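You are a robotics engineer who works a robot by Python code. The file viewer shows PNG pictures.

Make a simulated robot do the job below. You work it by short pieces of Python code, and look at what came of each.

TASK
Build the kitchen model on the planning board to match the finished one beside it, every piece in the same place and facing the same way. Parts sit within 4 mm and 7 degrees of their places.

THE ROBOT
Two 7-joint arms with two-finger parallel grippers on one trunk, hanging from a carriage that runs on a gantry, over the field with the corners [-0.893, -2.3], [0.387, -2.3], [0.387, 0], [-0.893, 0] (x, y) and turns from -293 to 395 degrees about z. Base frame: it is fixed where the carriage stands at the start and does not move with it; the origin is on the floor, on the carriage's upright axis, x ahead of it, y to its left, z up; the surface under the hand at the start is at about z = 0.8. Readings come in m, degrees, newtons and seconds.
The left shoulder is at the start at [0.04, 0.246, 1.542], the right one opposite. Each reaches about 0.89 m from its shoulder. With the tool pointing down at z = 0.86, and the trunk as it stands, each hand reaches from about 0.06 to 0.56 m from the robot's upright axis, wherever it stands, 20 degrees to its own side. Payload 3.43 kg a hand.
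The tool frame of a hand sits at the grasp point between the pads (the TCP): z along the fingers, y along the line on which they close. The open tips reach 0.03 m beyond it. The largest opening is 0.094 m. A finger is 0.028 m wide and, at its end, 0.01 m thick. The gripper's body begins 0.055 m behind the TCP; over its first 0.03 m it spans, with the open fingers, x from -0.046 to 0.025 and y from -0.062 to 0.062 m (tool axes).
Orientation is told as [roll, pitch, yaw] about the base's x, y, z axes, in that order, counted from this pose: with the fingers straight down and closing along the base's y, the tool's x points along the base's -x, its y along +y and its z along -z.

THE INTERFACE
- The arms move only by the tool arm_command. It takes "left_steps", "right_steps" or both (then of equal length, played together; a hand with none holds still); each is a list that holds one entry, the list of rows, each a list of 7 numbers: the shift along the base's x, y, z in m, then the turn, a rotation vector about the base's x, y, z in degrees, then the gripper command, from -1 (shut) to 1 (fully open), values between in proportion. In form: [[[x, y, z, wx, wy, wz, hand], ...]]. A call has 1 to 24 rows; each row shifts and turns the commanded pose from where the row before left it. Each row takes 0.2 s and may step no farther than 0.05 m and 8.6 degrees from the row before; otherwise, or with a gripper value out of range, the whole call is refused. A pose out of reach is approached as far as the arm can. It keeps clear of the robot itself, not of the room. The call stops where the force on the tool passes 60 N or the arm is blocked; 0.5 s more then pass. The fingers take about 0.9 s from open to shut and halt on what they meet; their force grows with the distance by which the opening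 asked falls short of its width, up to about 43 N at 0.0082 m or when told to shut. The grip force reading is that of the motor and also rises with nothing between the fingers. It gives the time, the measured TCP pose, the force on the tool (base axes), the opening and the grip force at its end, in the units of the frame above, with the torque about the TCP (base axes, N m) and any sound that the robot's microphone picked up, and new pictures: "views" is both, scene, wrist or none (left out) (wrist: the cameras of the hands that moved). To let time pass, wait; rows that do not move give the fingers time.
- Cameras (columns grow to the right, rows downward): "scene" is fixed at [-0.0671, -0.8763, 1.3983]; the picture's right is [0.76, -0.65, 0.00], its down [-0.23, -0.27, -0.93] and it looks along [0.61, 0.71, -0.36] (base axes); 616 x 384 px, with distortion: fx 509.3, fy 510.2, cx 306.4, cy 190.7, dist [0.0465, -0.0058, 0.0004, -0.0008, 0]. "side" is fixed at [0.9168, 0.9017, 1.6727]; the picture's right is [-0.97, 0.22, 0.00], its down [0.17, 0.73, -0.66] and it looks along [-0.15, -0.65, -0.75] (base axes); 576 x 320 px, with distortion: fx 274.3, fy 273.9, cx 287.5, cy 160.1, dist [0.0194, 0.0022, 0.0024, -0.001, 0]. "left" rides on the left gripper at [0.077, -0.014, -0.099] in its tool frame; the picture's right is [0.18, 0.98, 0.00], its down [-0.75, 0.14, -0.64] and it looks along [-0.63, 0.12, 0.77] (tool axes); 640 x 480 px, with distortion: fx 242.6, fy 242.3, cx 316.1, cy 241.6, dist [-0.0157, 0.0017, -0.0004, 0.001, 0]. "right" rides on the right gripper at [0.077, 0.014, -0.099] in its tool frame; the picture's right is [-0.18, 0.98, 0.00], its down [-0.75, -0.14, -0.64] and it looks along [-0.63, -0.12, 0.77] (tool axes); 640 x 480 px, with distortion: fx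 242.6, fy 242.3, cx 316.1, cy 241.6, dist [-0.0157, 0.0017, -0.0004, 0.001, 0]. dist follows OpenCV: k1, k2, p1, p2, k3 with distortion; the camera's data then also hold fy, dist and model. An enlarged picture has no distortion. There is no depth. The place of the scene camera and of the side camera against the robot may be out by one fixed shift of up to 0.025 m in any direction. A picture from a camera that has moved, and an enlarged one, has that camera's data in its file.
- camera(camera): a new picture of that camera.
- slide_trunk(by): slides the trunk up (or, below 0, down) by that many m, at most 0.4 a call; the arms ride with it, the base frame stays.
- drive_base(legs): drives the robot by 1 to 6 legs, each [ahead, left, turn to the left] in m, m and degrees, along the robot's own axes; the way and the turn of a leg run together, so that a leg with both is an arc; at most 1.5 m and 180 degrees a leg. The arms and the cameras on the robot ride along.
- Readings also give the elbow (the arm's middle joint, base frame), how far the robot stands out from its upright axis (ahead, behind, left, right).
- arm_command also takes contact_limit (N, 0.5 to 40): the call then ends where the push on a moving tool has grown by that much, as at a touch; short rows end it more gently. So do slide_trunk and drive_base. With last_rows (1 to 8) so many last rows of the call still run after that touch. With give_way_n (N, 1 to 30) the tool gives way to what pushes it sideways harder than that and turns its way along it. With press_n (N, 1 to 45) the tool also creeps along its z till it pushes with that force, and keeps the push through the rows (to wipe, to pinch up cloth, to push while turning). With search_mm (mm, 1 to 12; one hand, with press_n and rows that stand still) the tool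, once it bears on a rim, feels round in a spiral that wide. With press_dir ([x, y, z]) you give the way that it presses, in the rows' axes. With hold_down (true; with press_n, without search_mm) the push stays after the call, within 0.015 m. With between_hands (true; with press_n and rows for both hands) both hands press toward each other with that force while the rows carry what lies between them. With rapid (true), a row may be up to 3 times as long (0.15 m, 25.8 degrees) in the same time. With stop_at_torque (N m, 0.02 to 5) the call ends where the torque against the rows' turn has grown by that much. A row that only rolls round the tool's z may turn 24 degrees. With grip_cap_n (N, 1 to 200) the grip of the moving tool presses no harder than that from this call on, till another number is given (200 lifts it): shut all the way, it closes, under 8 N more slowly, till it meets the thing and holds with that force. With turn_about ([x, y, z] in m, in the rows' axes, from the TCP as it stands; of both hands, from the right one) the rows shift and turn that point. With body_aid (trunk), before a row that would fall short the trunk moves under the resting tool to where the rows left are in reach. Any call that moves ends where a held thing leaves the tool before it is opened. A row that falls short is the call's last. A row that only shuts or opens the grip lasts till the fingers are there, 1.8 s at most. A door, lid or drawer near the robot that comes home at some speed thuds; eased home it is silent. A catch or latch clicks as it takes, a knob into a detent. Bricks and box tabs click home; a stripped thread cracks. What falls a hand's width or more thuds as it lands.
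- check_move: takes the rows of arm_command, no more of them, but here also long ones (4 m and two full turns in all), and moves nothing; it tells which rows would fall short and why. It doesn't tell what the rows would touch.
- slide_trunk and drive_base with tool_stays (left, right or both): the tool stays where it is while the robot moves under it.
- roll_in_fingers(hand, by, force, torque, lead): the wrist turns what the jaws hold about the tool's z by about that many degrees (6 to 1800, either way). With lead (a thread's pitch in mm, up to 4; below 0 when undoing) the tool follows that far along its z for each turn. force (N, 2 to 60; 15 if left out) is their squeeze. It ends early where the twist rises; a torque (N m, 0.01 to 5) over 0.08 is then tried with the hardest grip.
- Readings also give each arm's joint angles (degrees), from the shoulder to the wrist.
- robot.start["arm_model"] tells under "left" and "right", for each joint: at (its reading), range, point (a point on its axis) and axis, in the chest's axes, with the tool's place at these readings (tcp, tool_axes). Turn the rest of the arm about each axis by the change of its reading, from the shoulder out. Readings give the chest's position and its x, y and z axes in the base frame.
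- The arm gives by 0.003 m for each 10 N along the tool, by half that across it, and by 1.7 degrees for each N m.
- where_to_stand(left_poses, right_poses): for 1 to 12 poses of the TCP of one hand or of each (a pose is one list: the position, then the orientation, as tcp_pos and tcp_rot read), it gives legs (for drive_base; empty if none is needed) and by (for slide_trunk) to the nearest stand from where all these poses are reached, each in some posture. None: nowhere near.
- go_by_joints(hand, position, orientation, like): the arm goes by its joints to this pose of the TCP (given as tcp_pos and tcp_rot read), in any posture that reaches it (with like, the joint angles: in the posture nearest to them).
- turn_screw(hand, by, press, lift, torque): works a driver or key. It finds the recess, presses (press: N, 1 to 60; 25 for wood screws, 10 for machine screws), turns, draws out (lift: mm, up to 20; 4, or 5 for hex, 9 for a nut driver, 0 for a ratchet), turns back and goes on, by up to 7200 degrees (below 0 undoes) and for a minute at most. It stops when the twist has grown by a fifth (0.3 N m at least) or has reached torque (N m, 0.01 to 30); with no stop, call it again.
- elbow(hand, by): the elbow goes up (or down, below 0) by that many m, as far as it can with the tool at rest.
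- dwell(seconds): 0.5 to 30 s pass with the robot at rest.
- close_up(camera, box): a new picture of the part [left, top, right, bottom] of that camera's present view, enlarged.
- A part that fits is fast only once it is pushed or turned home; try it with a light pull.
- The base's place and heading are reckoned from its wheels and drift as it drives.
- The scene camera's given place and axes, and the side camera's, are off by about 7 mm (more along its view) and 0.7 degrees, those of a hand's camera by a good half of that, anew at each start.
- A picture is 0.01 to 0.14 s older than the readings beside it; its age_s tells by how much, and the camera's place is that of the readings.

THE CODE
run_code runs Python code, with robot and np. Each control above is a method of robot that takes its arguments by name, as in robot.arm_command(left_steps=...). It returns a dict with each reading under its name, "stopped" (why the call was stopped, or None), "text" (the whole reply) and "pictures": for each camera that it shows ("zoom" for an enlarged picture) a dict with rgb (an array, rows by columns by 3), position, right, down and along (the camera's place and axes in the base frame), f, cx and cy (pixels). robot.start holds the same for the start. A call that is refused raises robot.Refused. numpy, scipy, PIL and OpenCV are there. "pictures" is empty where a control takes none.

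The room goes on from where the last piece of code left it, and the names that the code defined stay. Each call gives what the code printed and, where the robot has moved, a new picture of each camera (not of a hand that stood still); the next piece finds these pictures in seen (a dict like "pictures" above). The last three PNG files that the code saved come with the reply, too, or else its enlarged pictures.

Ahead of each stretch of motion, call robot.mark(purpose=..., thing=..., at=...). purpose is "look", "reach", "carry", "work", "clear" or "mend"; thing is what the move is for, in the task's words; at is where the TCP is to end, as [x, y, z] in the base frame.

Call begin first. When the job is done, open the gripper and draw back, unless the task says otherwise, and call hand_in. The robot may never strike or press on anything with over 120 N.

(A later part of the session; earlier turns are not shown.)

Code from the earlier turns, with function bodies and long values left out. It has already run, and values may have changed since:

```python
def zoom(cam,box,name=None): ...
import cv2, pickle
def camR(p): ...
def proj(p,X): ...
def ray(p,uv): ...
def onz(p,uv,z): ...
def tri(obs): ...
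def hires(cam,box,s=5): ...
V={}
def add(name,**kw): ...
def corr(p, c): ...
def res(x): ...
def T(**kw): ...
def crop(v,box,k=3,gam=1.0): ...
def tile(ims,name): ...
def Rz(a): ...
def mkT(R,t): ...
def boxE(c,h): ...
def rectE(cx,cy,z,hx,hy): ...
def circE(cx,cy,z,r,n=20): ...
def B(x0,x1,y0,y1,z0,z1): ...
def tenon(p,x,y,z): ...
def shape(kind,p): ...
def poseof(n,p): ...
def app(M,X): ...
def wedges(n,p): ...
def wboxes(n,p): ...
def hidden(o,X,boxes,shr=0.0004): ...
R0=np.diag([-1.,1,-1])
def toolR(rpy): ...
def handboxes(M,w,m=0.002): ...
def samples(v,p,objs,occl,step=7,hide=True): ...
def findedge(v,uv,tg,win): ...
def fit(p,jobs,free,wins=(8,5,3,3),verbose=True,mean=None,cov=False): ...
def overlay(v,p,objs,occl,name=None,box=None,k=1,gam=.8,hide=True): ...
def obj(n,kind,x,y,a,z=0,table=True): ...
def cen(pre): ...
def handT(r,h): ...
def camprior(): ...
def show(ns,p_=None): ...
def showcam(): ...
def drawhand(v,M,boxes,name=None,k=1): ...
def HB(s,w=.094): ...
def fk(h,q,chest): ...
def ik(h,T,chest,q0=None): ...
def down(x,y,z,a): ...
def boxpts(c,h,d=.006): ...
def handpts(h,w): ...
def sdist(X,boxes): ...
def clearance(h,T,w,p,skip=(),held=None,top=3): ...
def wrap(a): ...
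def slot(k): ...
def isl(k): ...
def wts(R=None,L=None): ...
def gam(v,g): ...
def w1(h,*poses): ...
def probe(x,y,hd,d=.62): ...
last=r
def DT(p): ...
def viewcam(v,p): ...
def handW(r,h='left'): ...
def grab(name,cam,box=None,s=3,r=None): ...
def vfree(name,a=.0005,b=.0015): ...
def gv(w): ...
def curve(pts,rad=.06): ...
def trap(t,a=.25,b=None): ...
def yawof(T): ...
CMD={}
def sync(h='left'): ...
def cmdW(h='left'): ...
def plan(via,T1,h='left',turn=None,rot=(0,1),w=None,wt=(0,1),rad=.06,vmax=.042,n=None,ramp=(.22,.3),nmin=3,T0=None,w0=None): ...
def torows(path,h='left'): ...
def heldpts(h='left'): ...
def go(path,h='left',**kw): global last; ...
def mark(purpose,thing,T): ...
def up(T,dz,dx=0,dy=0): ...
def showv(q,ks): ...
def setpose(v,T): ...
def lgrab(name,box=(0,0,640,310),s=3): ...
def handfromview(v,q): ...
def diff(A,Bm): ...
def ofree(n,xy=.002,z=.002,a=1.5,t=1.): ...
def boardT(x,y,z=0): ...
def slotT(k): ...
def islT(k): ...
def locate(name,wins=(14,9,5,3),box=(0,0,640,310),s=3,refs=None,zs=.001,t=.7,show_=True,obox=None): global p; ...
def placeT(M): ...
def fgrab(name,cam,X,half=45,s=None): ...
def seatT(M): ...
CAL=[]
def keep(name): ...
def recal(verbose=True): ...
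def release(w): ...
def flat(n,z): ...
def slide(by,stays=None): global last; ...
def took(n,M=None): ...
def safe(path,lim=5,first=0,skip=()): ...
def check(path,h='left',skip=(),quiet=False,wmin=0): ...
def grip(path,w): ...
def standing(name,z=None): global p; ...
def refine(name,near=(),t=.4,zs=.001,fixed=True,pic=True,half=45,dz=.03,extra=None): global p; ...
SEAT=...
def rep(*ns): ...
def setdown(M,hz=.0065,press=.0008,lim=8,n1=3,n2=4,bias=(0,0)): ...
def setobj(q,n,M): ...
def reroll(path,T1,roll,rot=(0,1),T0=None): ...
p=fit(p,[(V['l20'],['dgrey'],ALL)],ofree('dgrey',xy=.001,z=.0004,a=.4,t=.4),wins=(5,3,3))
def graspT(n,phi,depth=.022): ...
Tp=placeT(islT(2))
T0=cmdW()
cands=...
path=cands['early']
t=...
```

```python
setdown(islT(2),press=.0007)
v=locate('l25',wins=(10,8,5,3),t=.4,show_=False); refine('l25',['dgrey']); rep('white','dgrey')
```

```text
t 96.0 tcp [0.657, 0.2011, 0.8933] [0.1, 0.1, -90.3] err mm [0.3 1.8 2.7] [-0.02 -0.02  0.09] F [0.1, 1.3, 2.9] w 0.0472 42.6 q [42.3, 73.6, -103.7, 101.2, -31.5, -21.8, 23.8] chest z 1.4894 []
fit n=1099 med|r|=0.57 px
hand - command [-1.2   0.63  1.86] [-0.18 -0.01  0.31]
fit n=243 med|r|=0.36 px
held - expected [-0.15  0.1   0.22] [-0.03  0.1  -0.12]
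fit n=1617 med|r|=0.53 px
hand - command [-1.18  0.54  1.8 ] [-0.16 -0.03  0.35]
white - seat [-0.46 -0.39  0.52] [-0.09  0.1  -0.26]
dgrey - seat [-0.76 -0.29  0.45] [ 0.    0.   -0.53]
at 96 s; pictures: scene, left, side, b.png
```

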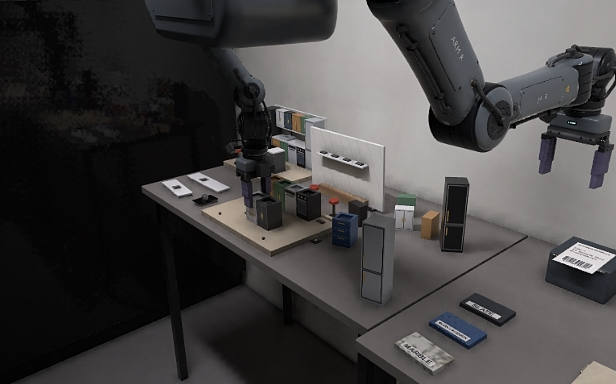

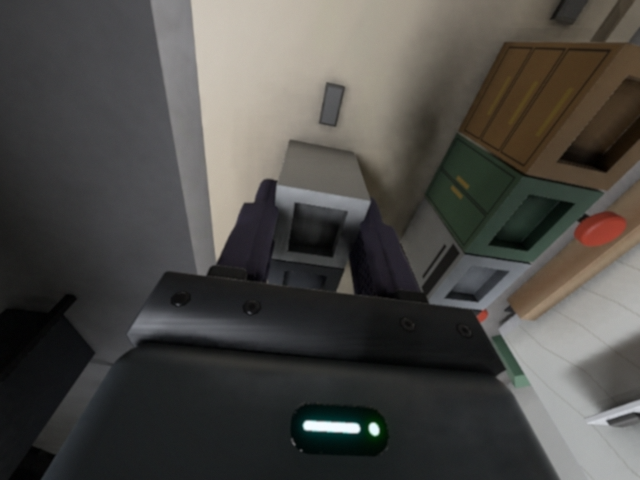

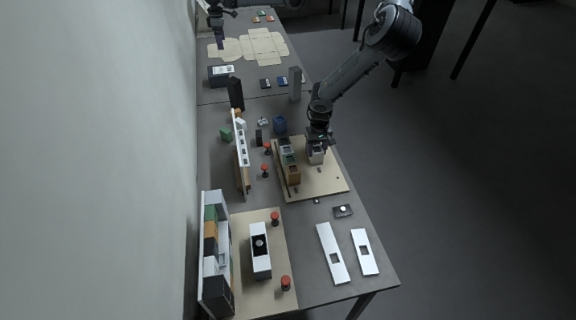

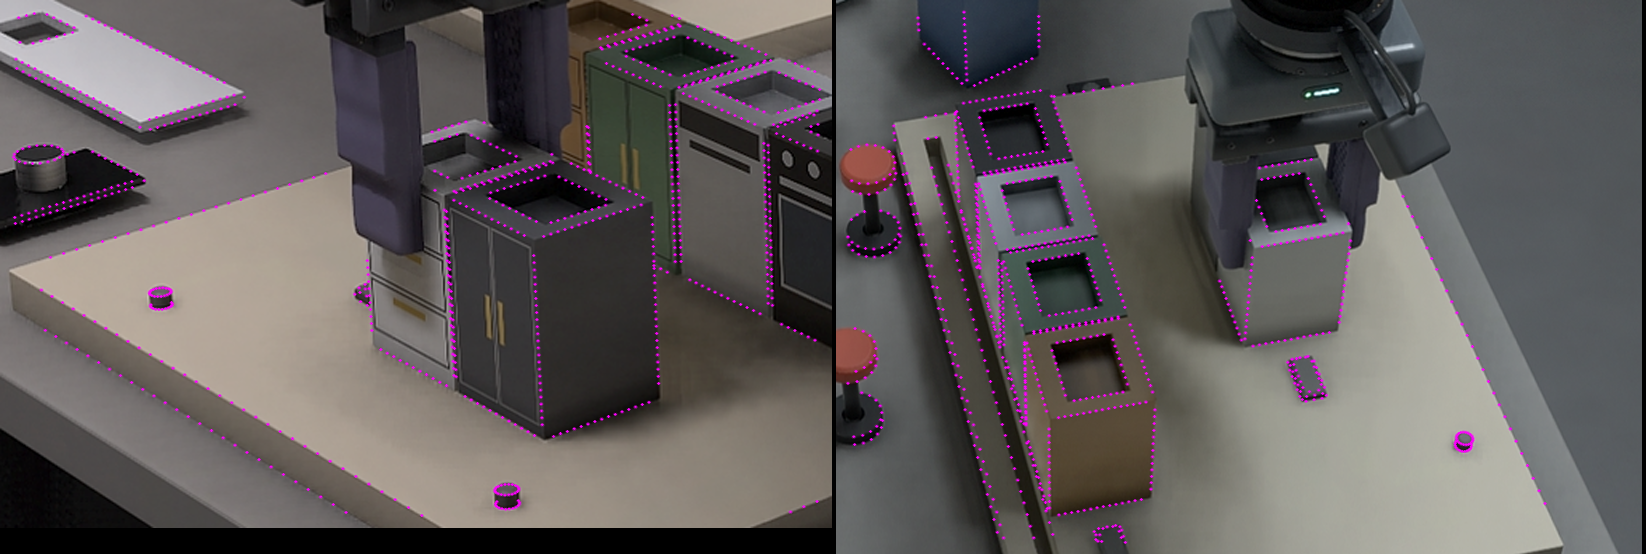

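```python
rel=release(.066); flat('white',p['board.z']+.0003)
T0=cmdW(); Tg=graspT('blue',-90); print(Tg[:3,3],yawof(Tg))
path=plan([T0[:3,3]+[0,0,.06],Tg[:3,3]+[0,0,.075]],Tg,rad=[.04,.05],w0=.066,vmax=.042,rot=(.2,.75))
if safe(path,5):
    mark('clear','white drawer cabinet',T0); go(rel)
    mark('reach','blue drawer cabinet',Tg); go(grip(path,0.)); took('blue')
    v=locate('l26',wins=(12,8,5,3),zs=.002,obox=(300,0,1700,930)); keep('l26'); standing('l26')
    Tp=placeT(islT(3)); T0=cmdW()
    path=plan([T0[:3,3]+[0,0,.115],Tp[:3,3]+[0,.02,.098]],up(Tp,.012,0,.006),rad=[.06,.045],rot=(.15,.7),vmax=.042)
    print(safe(path,5,1))
```

```text
[ 0.7579 -0.0343  0.8786] -68.94448335735414
12 rows: white 9; white 8; dgrey 19; dgrey 34; dgrey 35; oven 36; oven 43; blue 51; blue 29; blue 9; blue 9; blue 9;
every row is in reach
t 97.0 tcp [0.6563, 0.1996, 0.8927] [0.1, 0.1, -90.3] err mm [-0.4  0.3  2.1] [-0.02 -0.02  0.09] F [0.2, 1.0, 0.0] w 0.0662 0.0 q [42.2, 73.5, -103.7, 101.1, -31.4, -21.9, 23.8] chest z 1.4893 []
t 101.1 tcp [0.7595, -0.0346, 0.8815] [0.0, 0.2, -68.5] err mm [0.7 0.7 3.5] [0.19 0.07 0.18] F [0.1, 0.2, -0.3] w 0.047 43.1 q [49.5, 38.2, -97.3, 87.0, -53.7, -29.0, 69.6] chest z 1.4899 []
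fit n=775 med|r|=0.63 px
hand - command [-1.2  -0.16  1.29] [0.01 0.12 0.24]
fit n=235 med|r|=0.31 px
held - expected [ 0.13 -0.11 -0.86] [-0.18  0.11 -0.22]
fit n=237 med|r|=0.37 px
[[-0.002   1.      0.001  -0.0003]
 [ 1.      0.002  -0.0019  0.001 ]
 [-0.0019  0.001  -1.      0.0806]]
16 rows: table 2; table 13; table 36; board 62; oven 69; oven 38; oven 27; dgrey 26; dgrey 26; dgrey 26; white 26; white 15; white 14; white 10; white 8; board 7;
every row is in reach
True
at 101 s; pictures: scene, left, side, a.png
```

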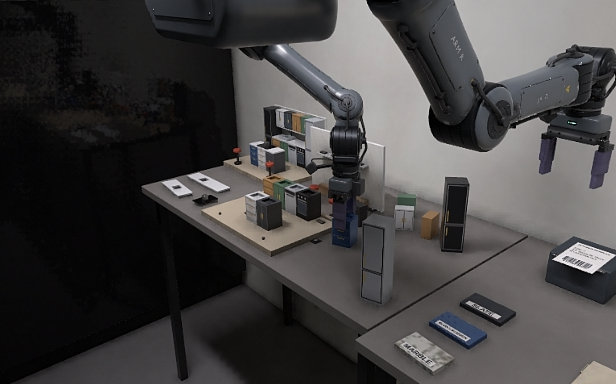

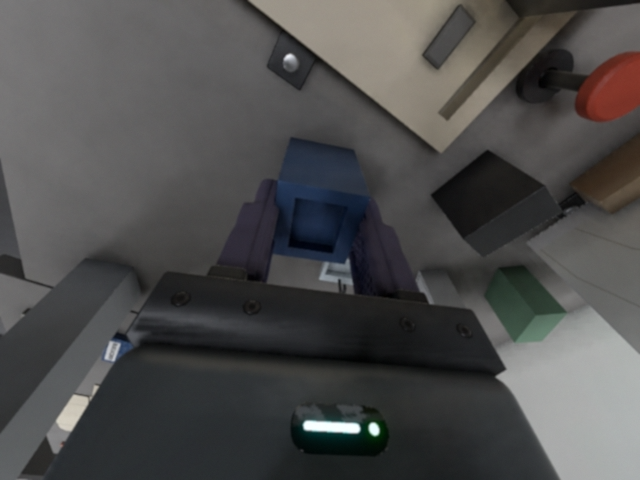

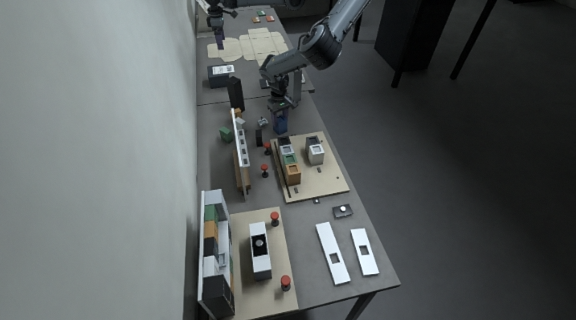

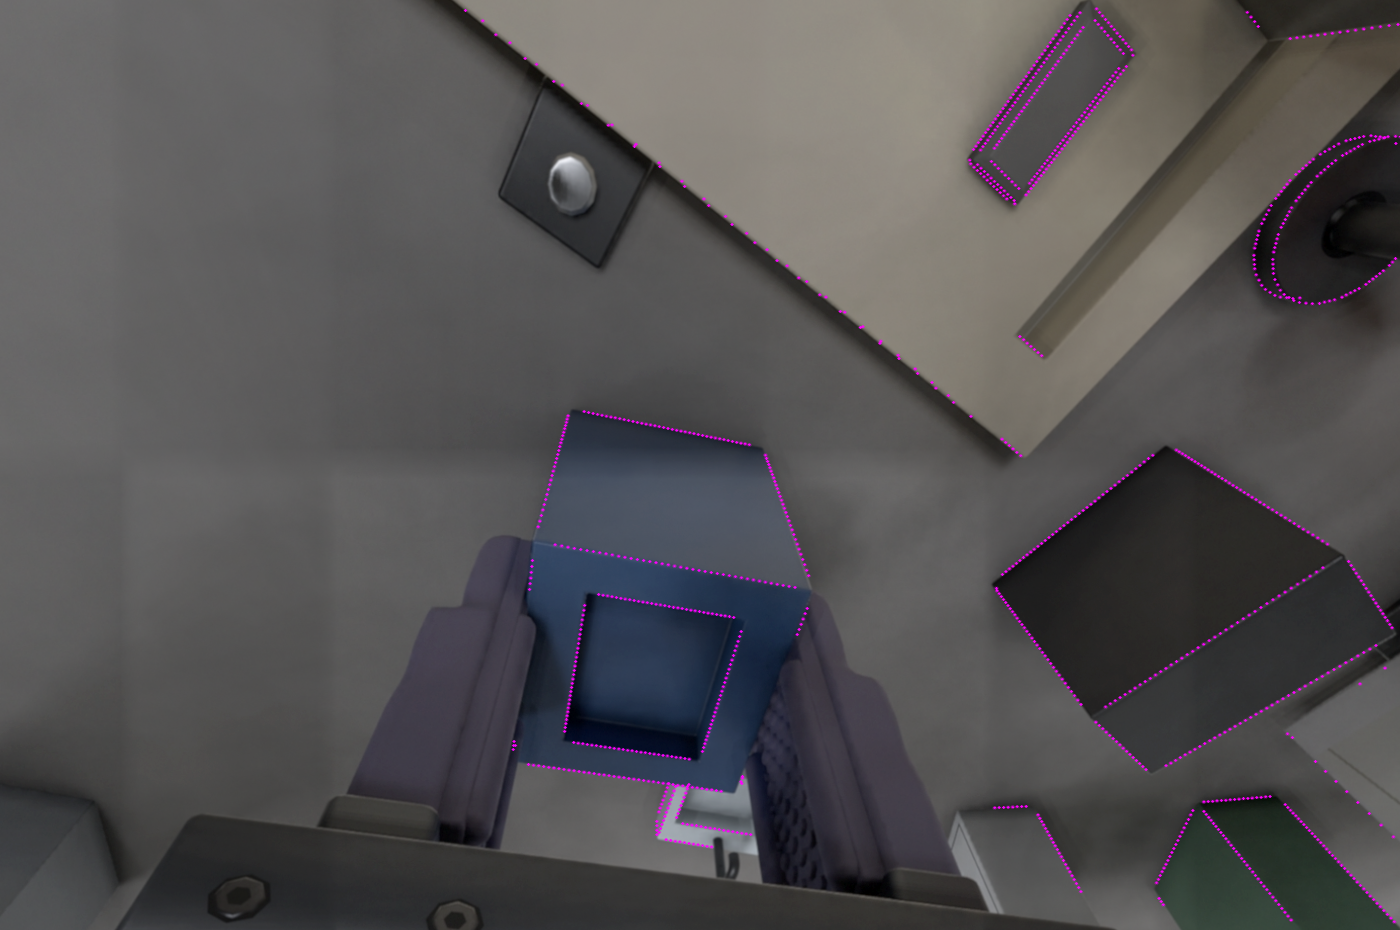

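```python
mark('carry','blue drawer cabinet',Tp); r=go(path)
if not r['stopped']:
    v=locate('l27',wins=(12,8,5,3),t=.4,zs=.003,show_=False); refine('l27',['white','dgrey']); keep('l27'); rep('blue','white','dgrey')
    d,e=diff(poseof('blue',p),islT(3))
    if np.linalg.norm(d-[0,6,12])<3.5 and np.abs(e).max()<1:
        setdown(islT(3),press=.0007)
        v=locate('l28',wins=(10,8,5,3),t=.4,show_=False); refine('l28',['white','dgrey']); rep('blue','white','dgrey')
```

```text
t 104.7 tcp [0.6574, 0.2576, 0.9074] [0.0, 0.0, -89.7] err mm [1.6 1.3 0.5] [-0.06 -0.11  0.15] F [-0.4, 0.1, -1.8] w 0.047 42.7 q [44.8, 79.3, -105.8, 98.6, -30.4, -15.1, 19.1] chest z 1.4897 []
fit n=810 med|r|=0.56 px
hand - command [-0.05  0.35  0.23] [-0.02 -0.    0.31]
fit n=235 med|r|=0.36 px
held - expected [-0.22  0.2   0.42] [-0.01  0.13  0.2 ]
fit n=1433 med|r|=0.45 px
hand - command [-0.09  0.4   0.24] [-0.04 -0.01  0.31]
blue - seat [-0.38  6.61 12.79] [-0.07  0.18  0.42]
white - seat [-0.46 -0.38  0.41] [ 0.    0.   -0.16]
dgrey - seat [-0.88 -0.16  0.52] [ 0.    0.   -0.78]
t 106.3 tcp [0.6573, 0.2505, 0.8971] [0.3, 0.3, -90.3] err mm [1.3 0.9 3.7] [ 0.18 -0.23 -0.03] F [0.7, 0.5, 1.3] w 0.047 43.2 q [43.7, 77.2, -106.1, 97.4, -28.9, -16.1, 19.1] chest z 1.4897 []
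fit n=862 med|r|=0.64 px
hand - command [-0.31 -0.23  1.91] [ 0.24 -0.19  0.21]
fit n=236 med|r|=0.44 px
held - expected [ 0.04 -0.04  0.27] [-0.11 -0.07  0.16]
fit n=1491 med|r|=0.49 px
hand - command [-0.32 -0.35  1.89] [ 0.28 -0.2   0.26]
blue - seat [ 0.14 -0.43  0.88] [ 0.27 -0.28  0.13]
white - seat [-0.45 -0.54  0.41] [ 0.    0.   -0.23]
dgrey - seat [-0.88 -0.28  0.54] [ 0.    0.   -0.94]
at 106 s; pictures: scene, left, side, b.png
```

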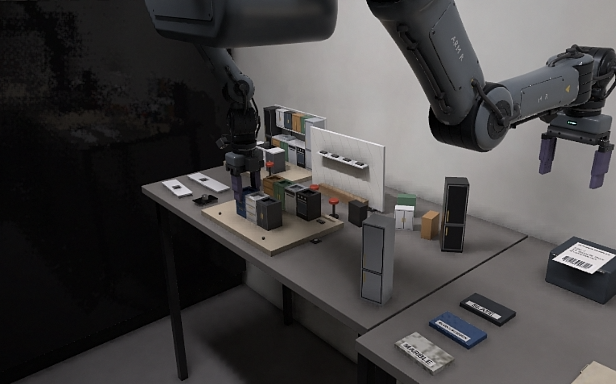

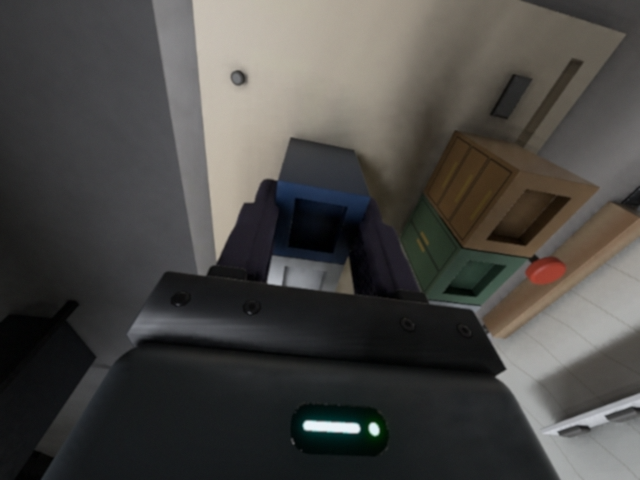

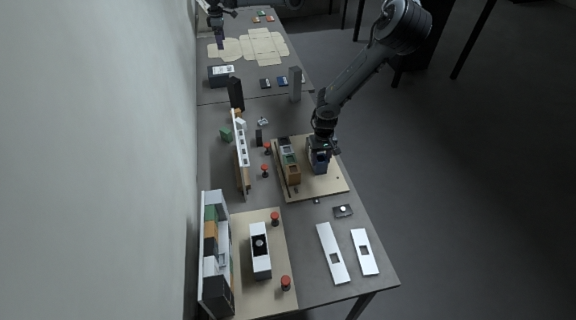

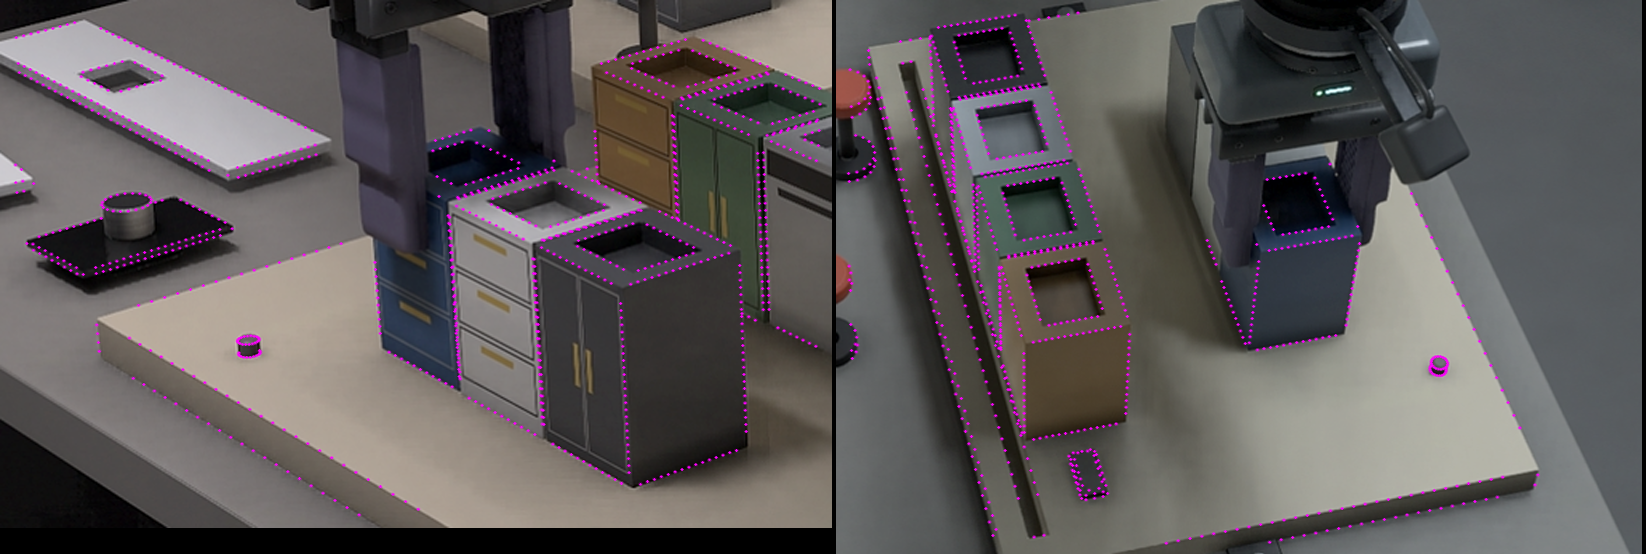

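```python
a=hires('scene',[155,165,240,210],6); b=hires('scene',[530,220,616,310],5)
tile([cv2.resize(gam(a,.55),None,fx=2.4,fy=2.4,interpolation=cv2.INTER_CUBIC),gam(b,.6)],'a.png')
show(['ltop','itop','hob'])
def topT(n,phi,below=.001):
    M=poseof(n,p); return down(M[0,3],M[1,3],M[2,3]-below+.03,p[n+'.a']+phi)
def topseat(n): return boardT(0 if n=='ltop' else p['isx'],0,p['uh']+.0003)
T0=cmdW(); flat('blue',p['board.z']+.0003)
for n in('ltop','itop'):
  for dz in(.07,.09,.11,.13):
    Tg=up(topT(n,-90),dz); Tp=up(topseat(n)@np.linalg.inv(poseof(n,p))@topT(n,-90),dz)
    pa=plan([T0[:3,3]+[0,0,.06+dz],Tg[:3,3]+[0,0,.05]],Tg,n=11,w0=.066)+plan([Tg[:3,3]+[0,0,.12],Tp[:3,3]+[0,0,.035]],Tp,n=12,T0=Tg,w0=.066)
    print(n,dz,robot.check_move(left_steps=[torows(pa)[0]])['text'][:200])
```

```text
ltop [0.7163 0.5784 0.8056] -0.0 []
itop [0.6146 0.6006 0.8056] -6.79 []
hob [0.6291 0.4454 0.8074] 91.0 []
ltop 0.07 left hand would fall short: row 10, 11, 12 (row 10: the arm is stretched; short by 0.018 m and 0.0 degrees; another posture of the arm reaches the last pose; with body_aid the robot looks for a place 
ltop 0.09 left hand would fall short: row 10, 11, 12 (row 10: the arm is stretched; short by 0.006 m and 0.0 degrees; another posture of the arm reaches the last pose; with body_aid the robot looks for a place 
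ltop 0.11 every row is in reach
ltop 0.13 every row is in reach
itop 0.07 left hand would fall short: row 11 (row 11: the arm is stretched; short by 0.009 m and 0.0 degrees; another posture of the arm reaches the last pose; with body_aid the robot looks for a place from whi
itop 0.09 every row is in reach
itop 0.11 every row is in reach
itop 0.13 every row is in reach
at 106 s; pictures: scene, side, a.png
```

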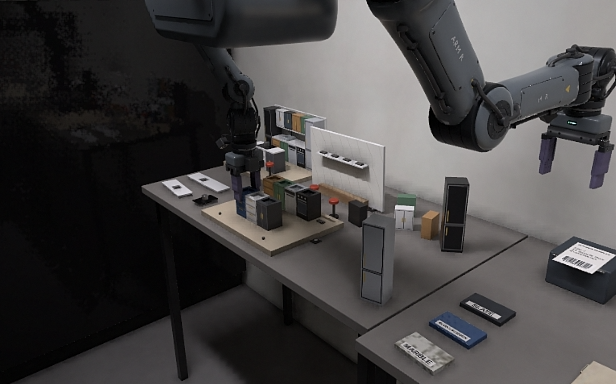

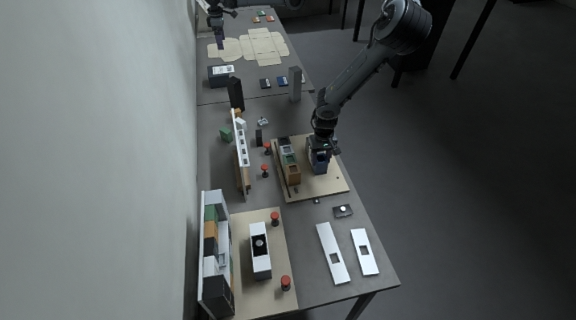

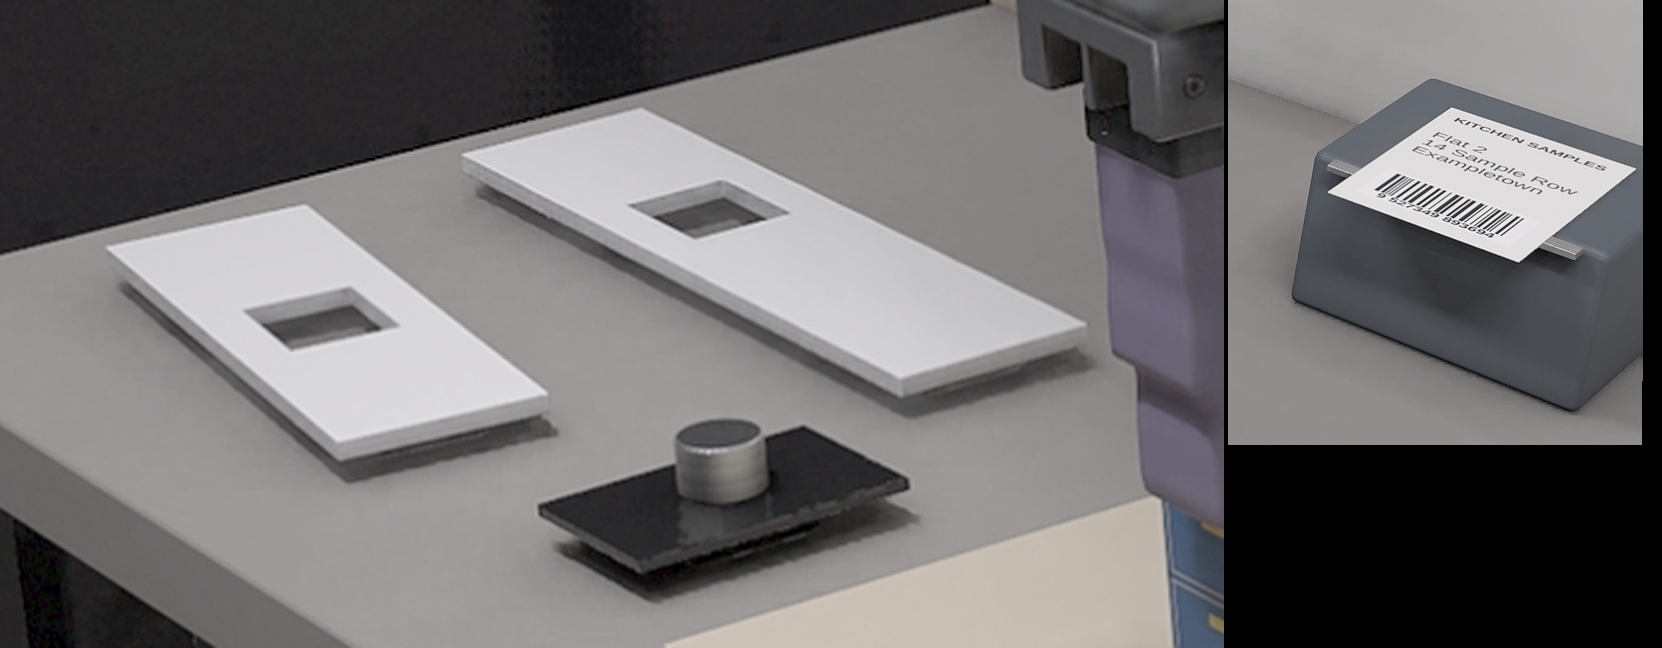

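```python
b['cam']='scene'; cb=viewcam(b,p); cd=viewcam(V['d0'],p)
for u1,u2 in[((223,108),(198,114)),((407,168),(196,70)),((100,192),(326,100)),((292,262),(320,58))]: print(tri([(cb,u1),(cd,u2)]))
print(handW(last,'right')[:3,3])
```

```text
(array([ 1.0305, -0.4774,  0.8746]), [np.float64(0.7), np.float64(0.7)])
(array([ 1.0285, -0.5532,  0.8757]), [np.float64(0.6), np.float64(0.6)])
(array([ 0.9165, -0.4767,  0.874 ]), [np.float64(0.3), np.float64(0.3)])
(array([ 0.9149, -0.5531,  0.8743]), [np.float64(0.9), np.float64(0.9)])
[ 0.9567 -0.4657  1.0678]
at 106 s; pictures: none, as the robot has not moved
```

```python
rel=release(.066)
Tg=topT('ltop',-90); Th=up(Tg,.125+.010)
path=plan([T0[:3,3]+[0,0,.06]],Th,rad=[.045],w0=.066,vmax=.045)
if safe(path,5):
    mark('clear','blue drawer cabinet',T0); go(rel)
    mark('reach','long worktop',Tg); go(path); slide(-.125)
    v=locate('l29',wins=(14,9,5,3))
```

```text
12 rows: blue 8; blue 8; blue 24; blue 40; orange 58; orange 83; hob 110; hob 112; hob 123; ltop 128; ltop 129; ltop 130;
every row is in reach
t 107.1 tcp [0.6574, 0.2505, 0.8971] [0.3, 0.3, -90.3] err mm [1.4 0.9 3.7] [ 0.18 -0.23 -0.03] F [-0.1, -0.2, 0.2] w 0.0665 0.0 q [43.7, 77.2, -106.0, 97.4, -29.0, -16.0, 19.1] chest z 1.4897 []
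t 110.1 tcp [0.7142, 0.5779, 0.9699] [0.0, 0.1, -89.3] err mm [-0.1  0.7  0.9] [0.1  0.   0.44] F [0.0, 0.2, 0.1] w 0.0665 0.1 q [44.3, 62.6, -114.4, 16.9, -33.6, 47.2, -6.7] chest z 1.4882 []
t 112.1 chest dz -0.12339999999999995 stopped None [('left', array([ 1.14,  1.27, -0.33])), ('right', array([ 0. , -0.4,  0.5]))]
fit n=409 med|r|=0.24 px
hand - command [-1.04 -0.46 -0.36] [0.04 0.1  0.58]
at 112 s; pictures: scene, right, left, side, a.png
```

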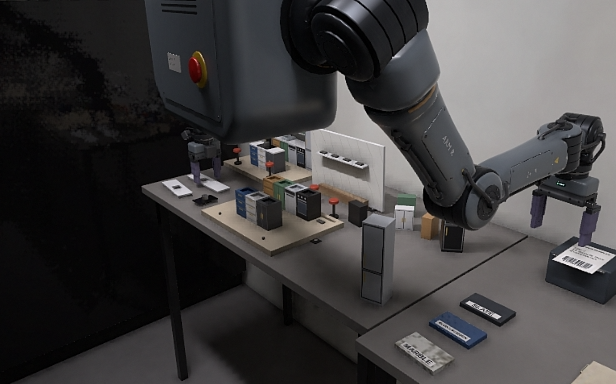

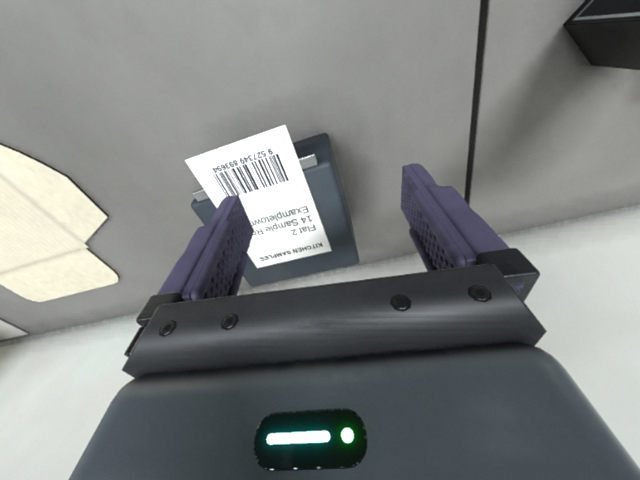

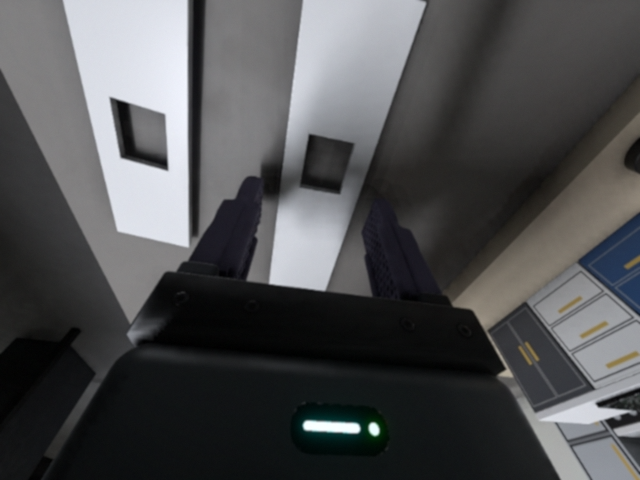

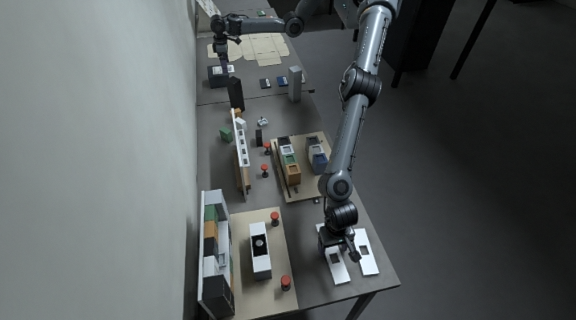

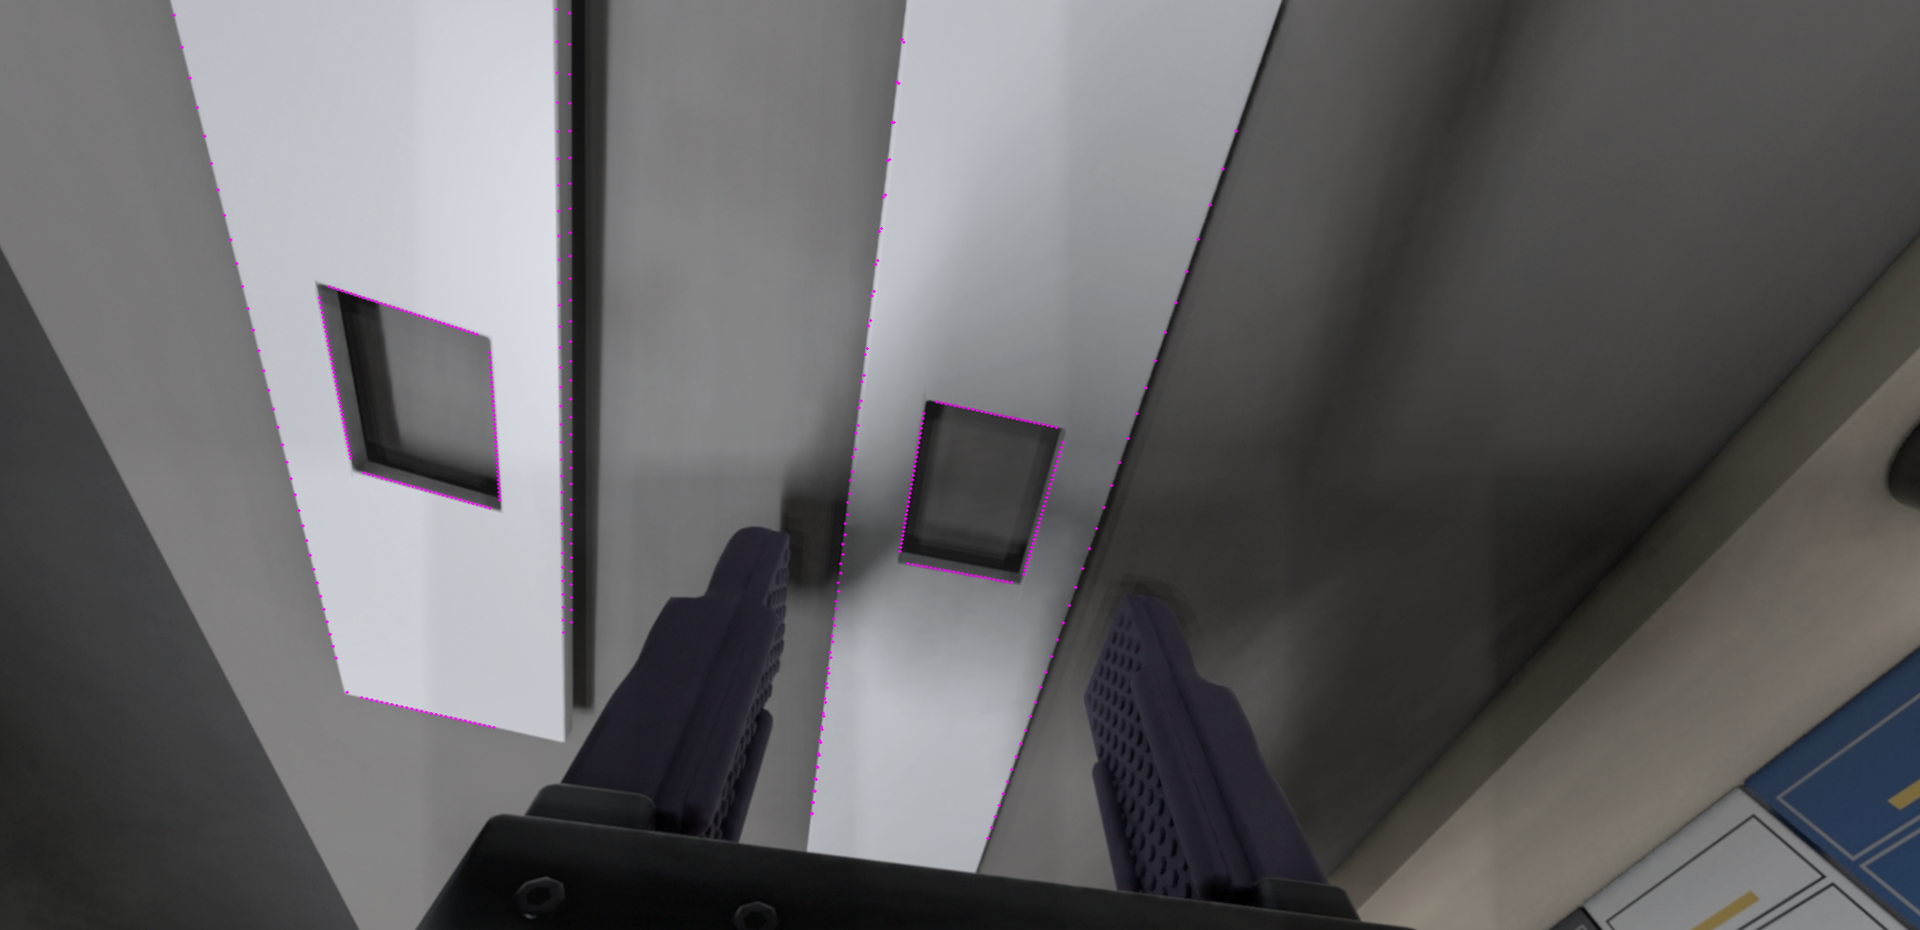

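```python
v=V['l29']; H=v['H']; w=last['left_grip_width']
def tipbox(w): return [B(-.014,.014,w/2,w/2+.01,.005,.03),B(-.014,.014,-w/2-.01,-w/2,.005,.03)]
im=drawhand(v,H,tipbox(w),k=3)
d=fgrab('fd','side',H[:3,3],30); s_=fgrab('fs','scene',H[:3,3],30,6)
tile([im[1450:2300,2000:2550],im[1650:2500,3150:3700]],'a.png')
tile([drawhand(s_,H,tipbox(w),k=3)[300:900,600:1300],drawhand(d,H,tipbox(w),k=3)[300:900,500:1200]],'b.png')
```

```text
at 112 s; pictures: a.png, b.png
```

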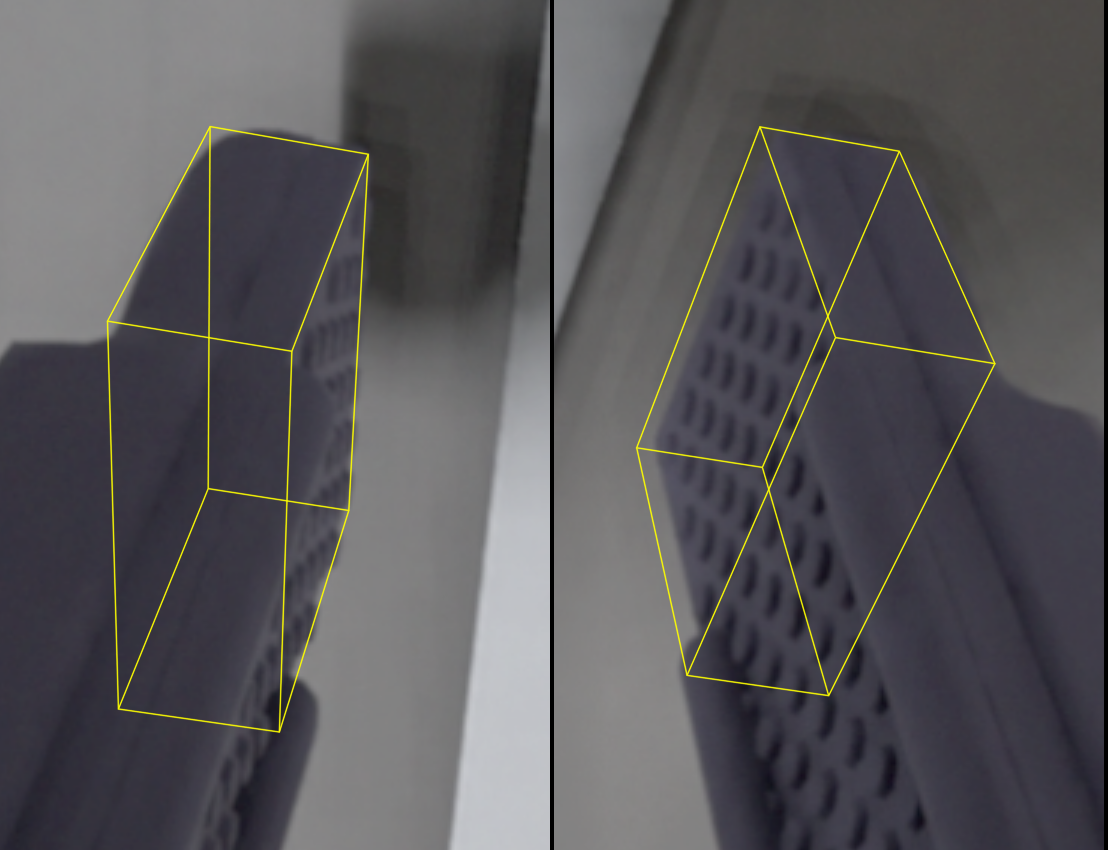

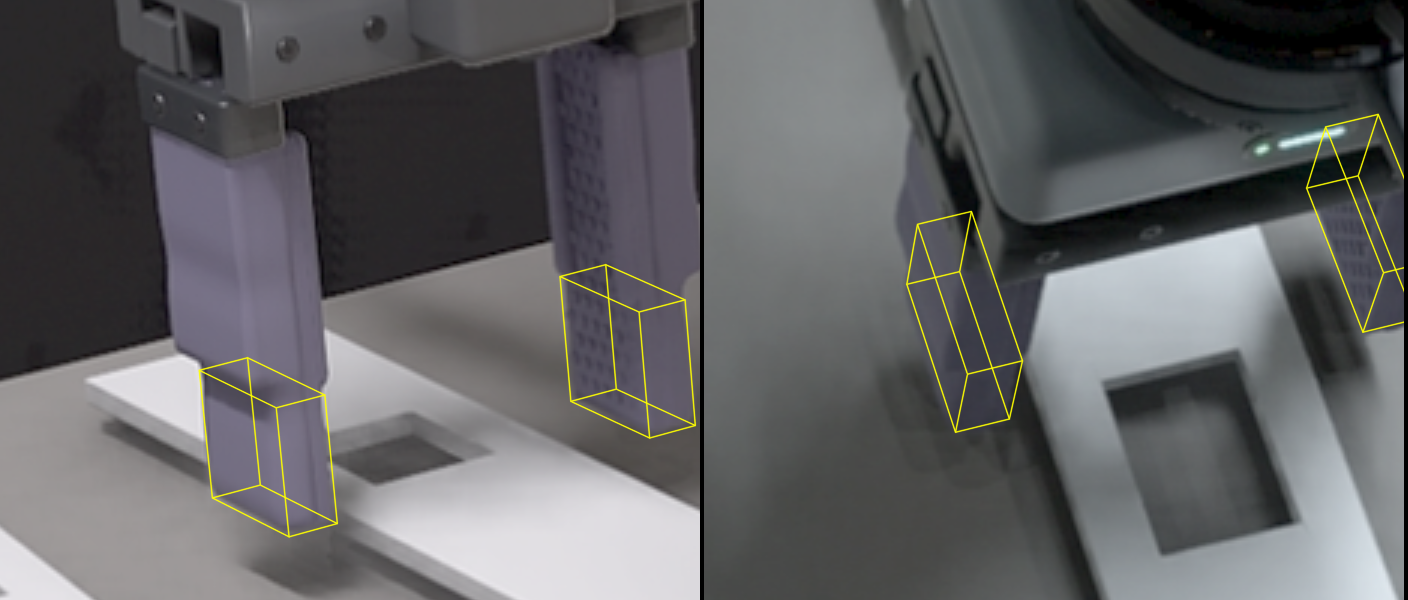

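```python
def fixT(Tw,name): return Tw@np.linalg.inv(V[name]['H'])@cmdW()
Tg=topT('ltop',-90,.0015); Tc=up(fixT(Tg,'l29'),-.0007); Tc[:3,:3]=Rz(yawof(Tc))@R0
go(grip(plan([],Tc,n=3,w=.058),0.)); took('ltop')
v=locate('l30',wins=(12,8,5,3),zs=.002,t=.3); standing('l30',p['zt']+.0063)
```

```text
t 114.3 tcp [0.7151, 0.5772, 0.8332] [-0.2, 0.2, -90.2] err mm [-0.2 -0.5  0. ] [0.2  0.2  0.12] F [0.1, 0.0, 1.0] w 0.0481 42.7 q [41.4, 60.1, -118.1, 13.5, -26.2, 50.6, 0.0] chest z 1.3648 []
fit n=249 med|r|=0.33 px
hand - command [-2.21 -2.35 -0.59] [-0.06 -0.02  0.26]
fit n=163 med|r|=0.27 px
held - expected [0.   1.87 1.48] [-0.09  0.05  0.09]
fit n=163 med|r|=0.38 px
[[ 0.0024  1.     -0.001   0.0017]
 [ 1.     -0.0024  0.0003  0.0006]
 [ 0.0003 -0.001  -1.      0.0276]]
at 114 s; pictures: scene, left, side, a.png
```

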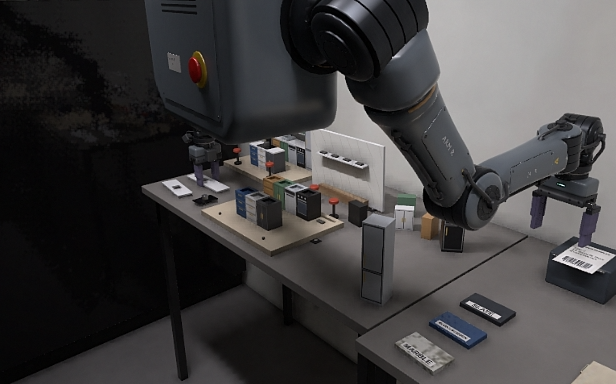

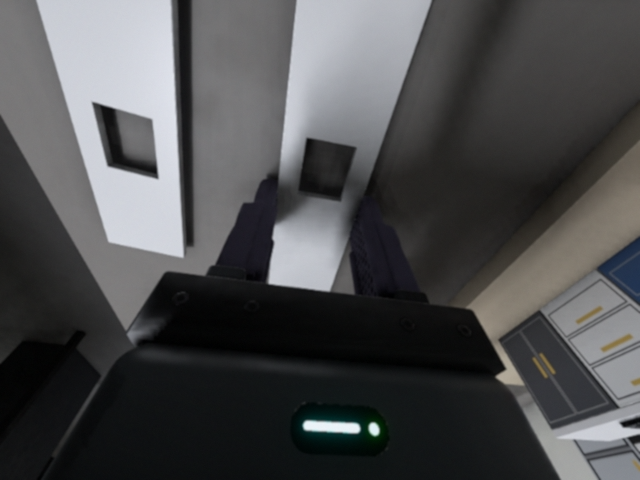

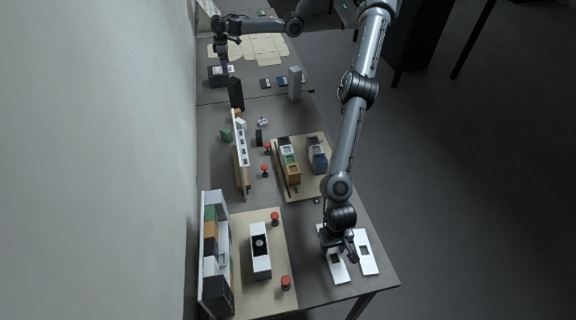

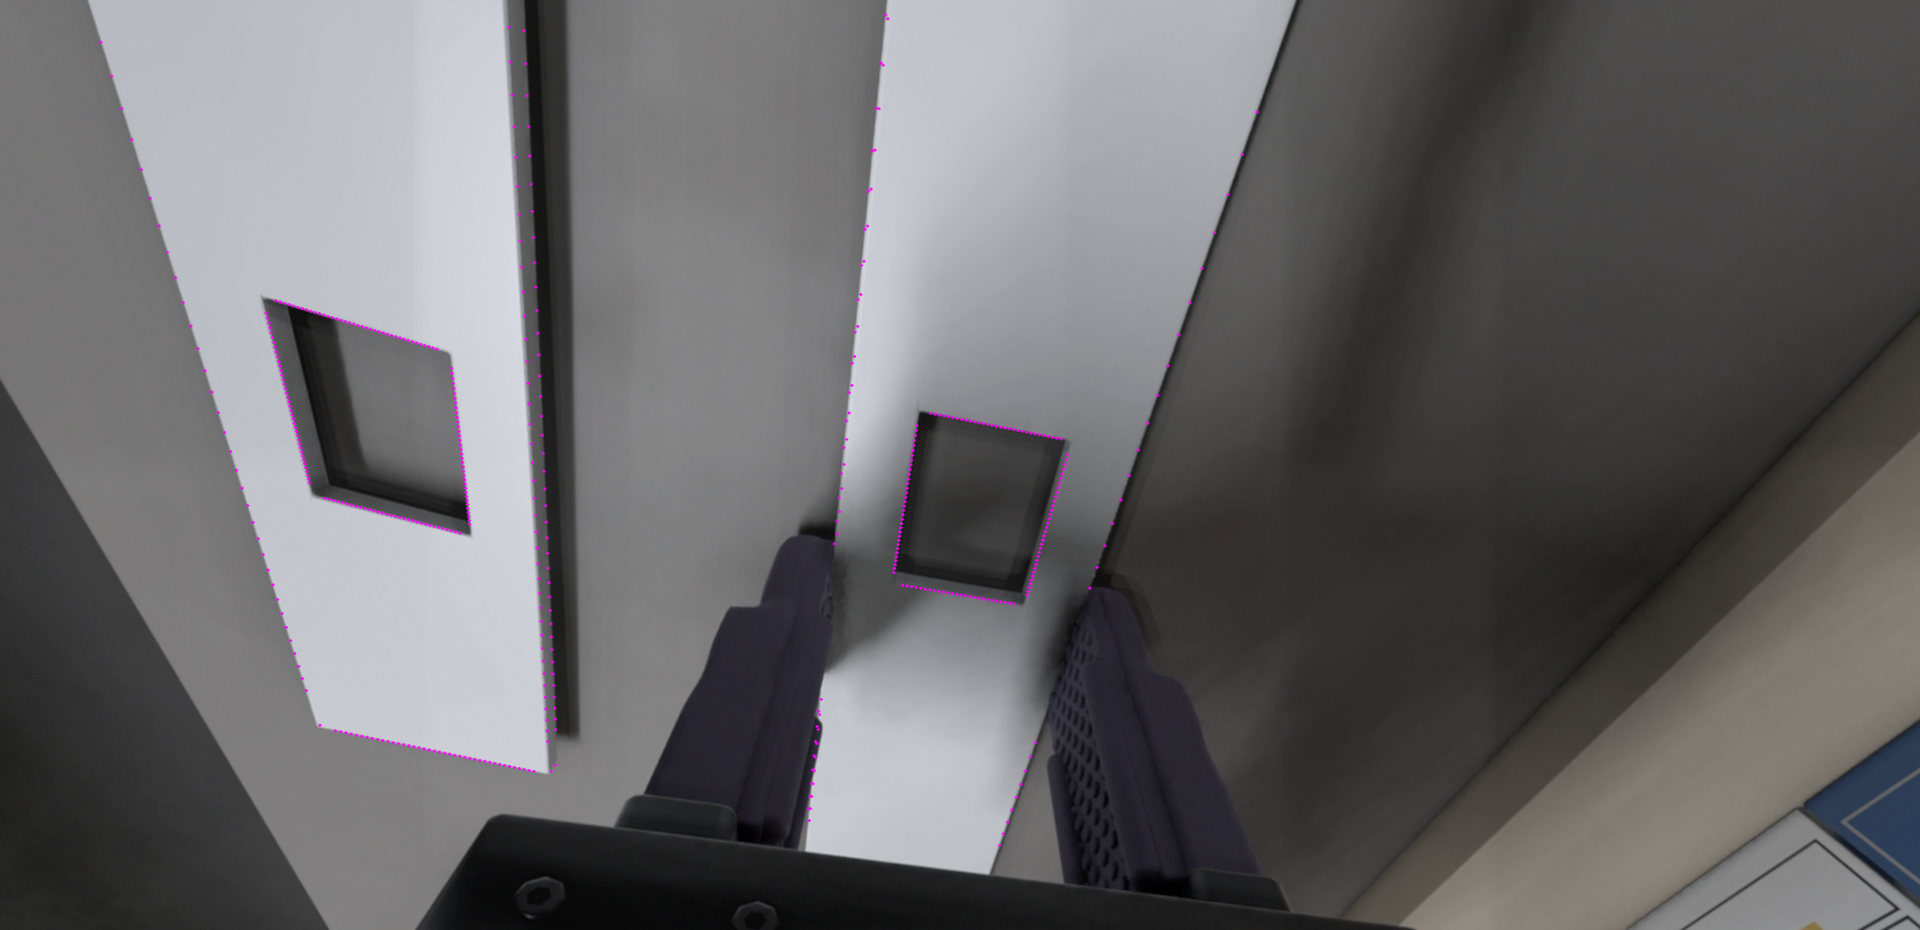

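```python
SEAT['ltop']=lambda:topseat('ltop'); SEAT['itop']=lambda:topseat('itop')
Tp=placeT(topseat('ltop')); T0=cmdW()
path=plan([T0[:3,3]+[0,0,.05],(Tp[0,3],.44,Tp[2,3]+.035),Tp[:3,3]+[0,.02,.03]],up(Tp,.014),rad=[.04,.08,.03],vmax=.042)
if safe(path,5,0):
    mark('carry','long worktop',Tp); r=go(path)
    if not r['stopped']:
        v=locate('l31',wins=(12,8,5,3),t=.5,zs=.002); refine('l31',['oven','dish','green','orange'],half=60,dz=0); rep('ltop','oven','dish','green','orange')
```

```text
15 rows: table 8; table 20; table 42; table 66; table 84; orange 65; orange 37; orange 31; orange 33; orange 30; orange 29; green 27; dish 21; dish 14; dish 11;
every row is in reach
t 117.7 tcp [0.7707, 0.1978, 0.9259] [-0.1, 0.1, -89.8] err mm [-0.3  0.4 -1.6] [0.16 0.12 0.3 ] F [-0.1, 0.1, -1.7] w 0.0481 42.8 q [67.9, 78.5, -97.8, 107.8, -63.0, -12.9, 33.6] chest z 1.3675 []
fit n=1073 med|r|=0.80 px
hand - command [-2.75 -0.86 -0.97] [ 0.33 -0.53  0.02]
fit n=165 med|r|=0.26 px
held - expected [-0.06  0.11  0.31] [-0.11  0.19 -0.  ]
fit n=1786 med|r|=0.61 px
hand - command [-2.92 -0.93 -1.07] [ 0.35 -0.6   0.07]
ltop - seat [-2.57 -0.8  12.45] [ 0.64 -0.49  0.16]
oven - seat [ 0.48 -0.1   0.43] [ 0.    0.   -0.47]
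dish - seat [0.38 0.04 0.53] [ 0.    0.   -0.13]
green - seat [-0.75  0.64  0.21] [0.   0.   0.39]
orange - seat [-0.61  0.36  0.37] [ 0.    0.   -0.14]
at 118 s; pictures: scene, left, side, a.png, b.png
```

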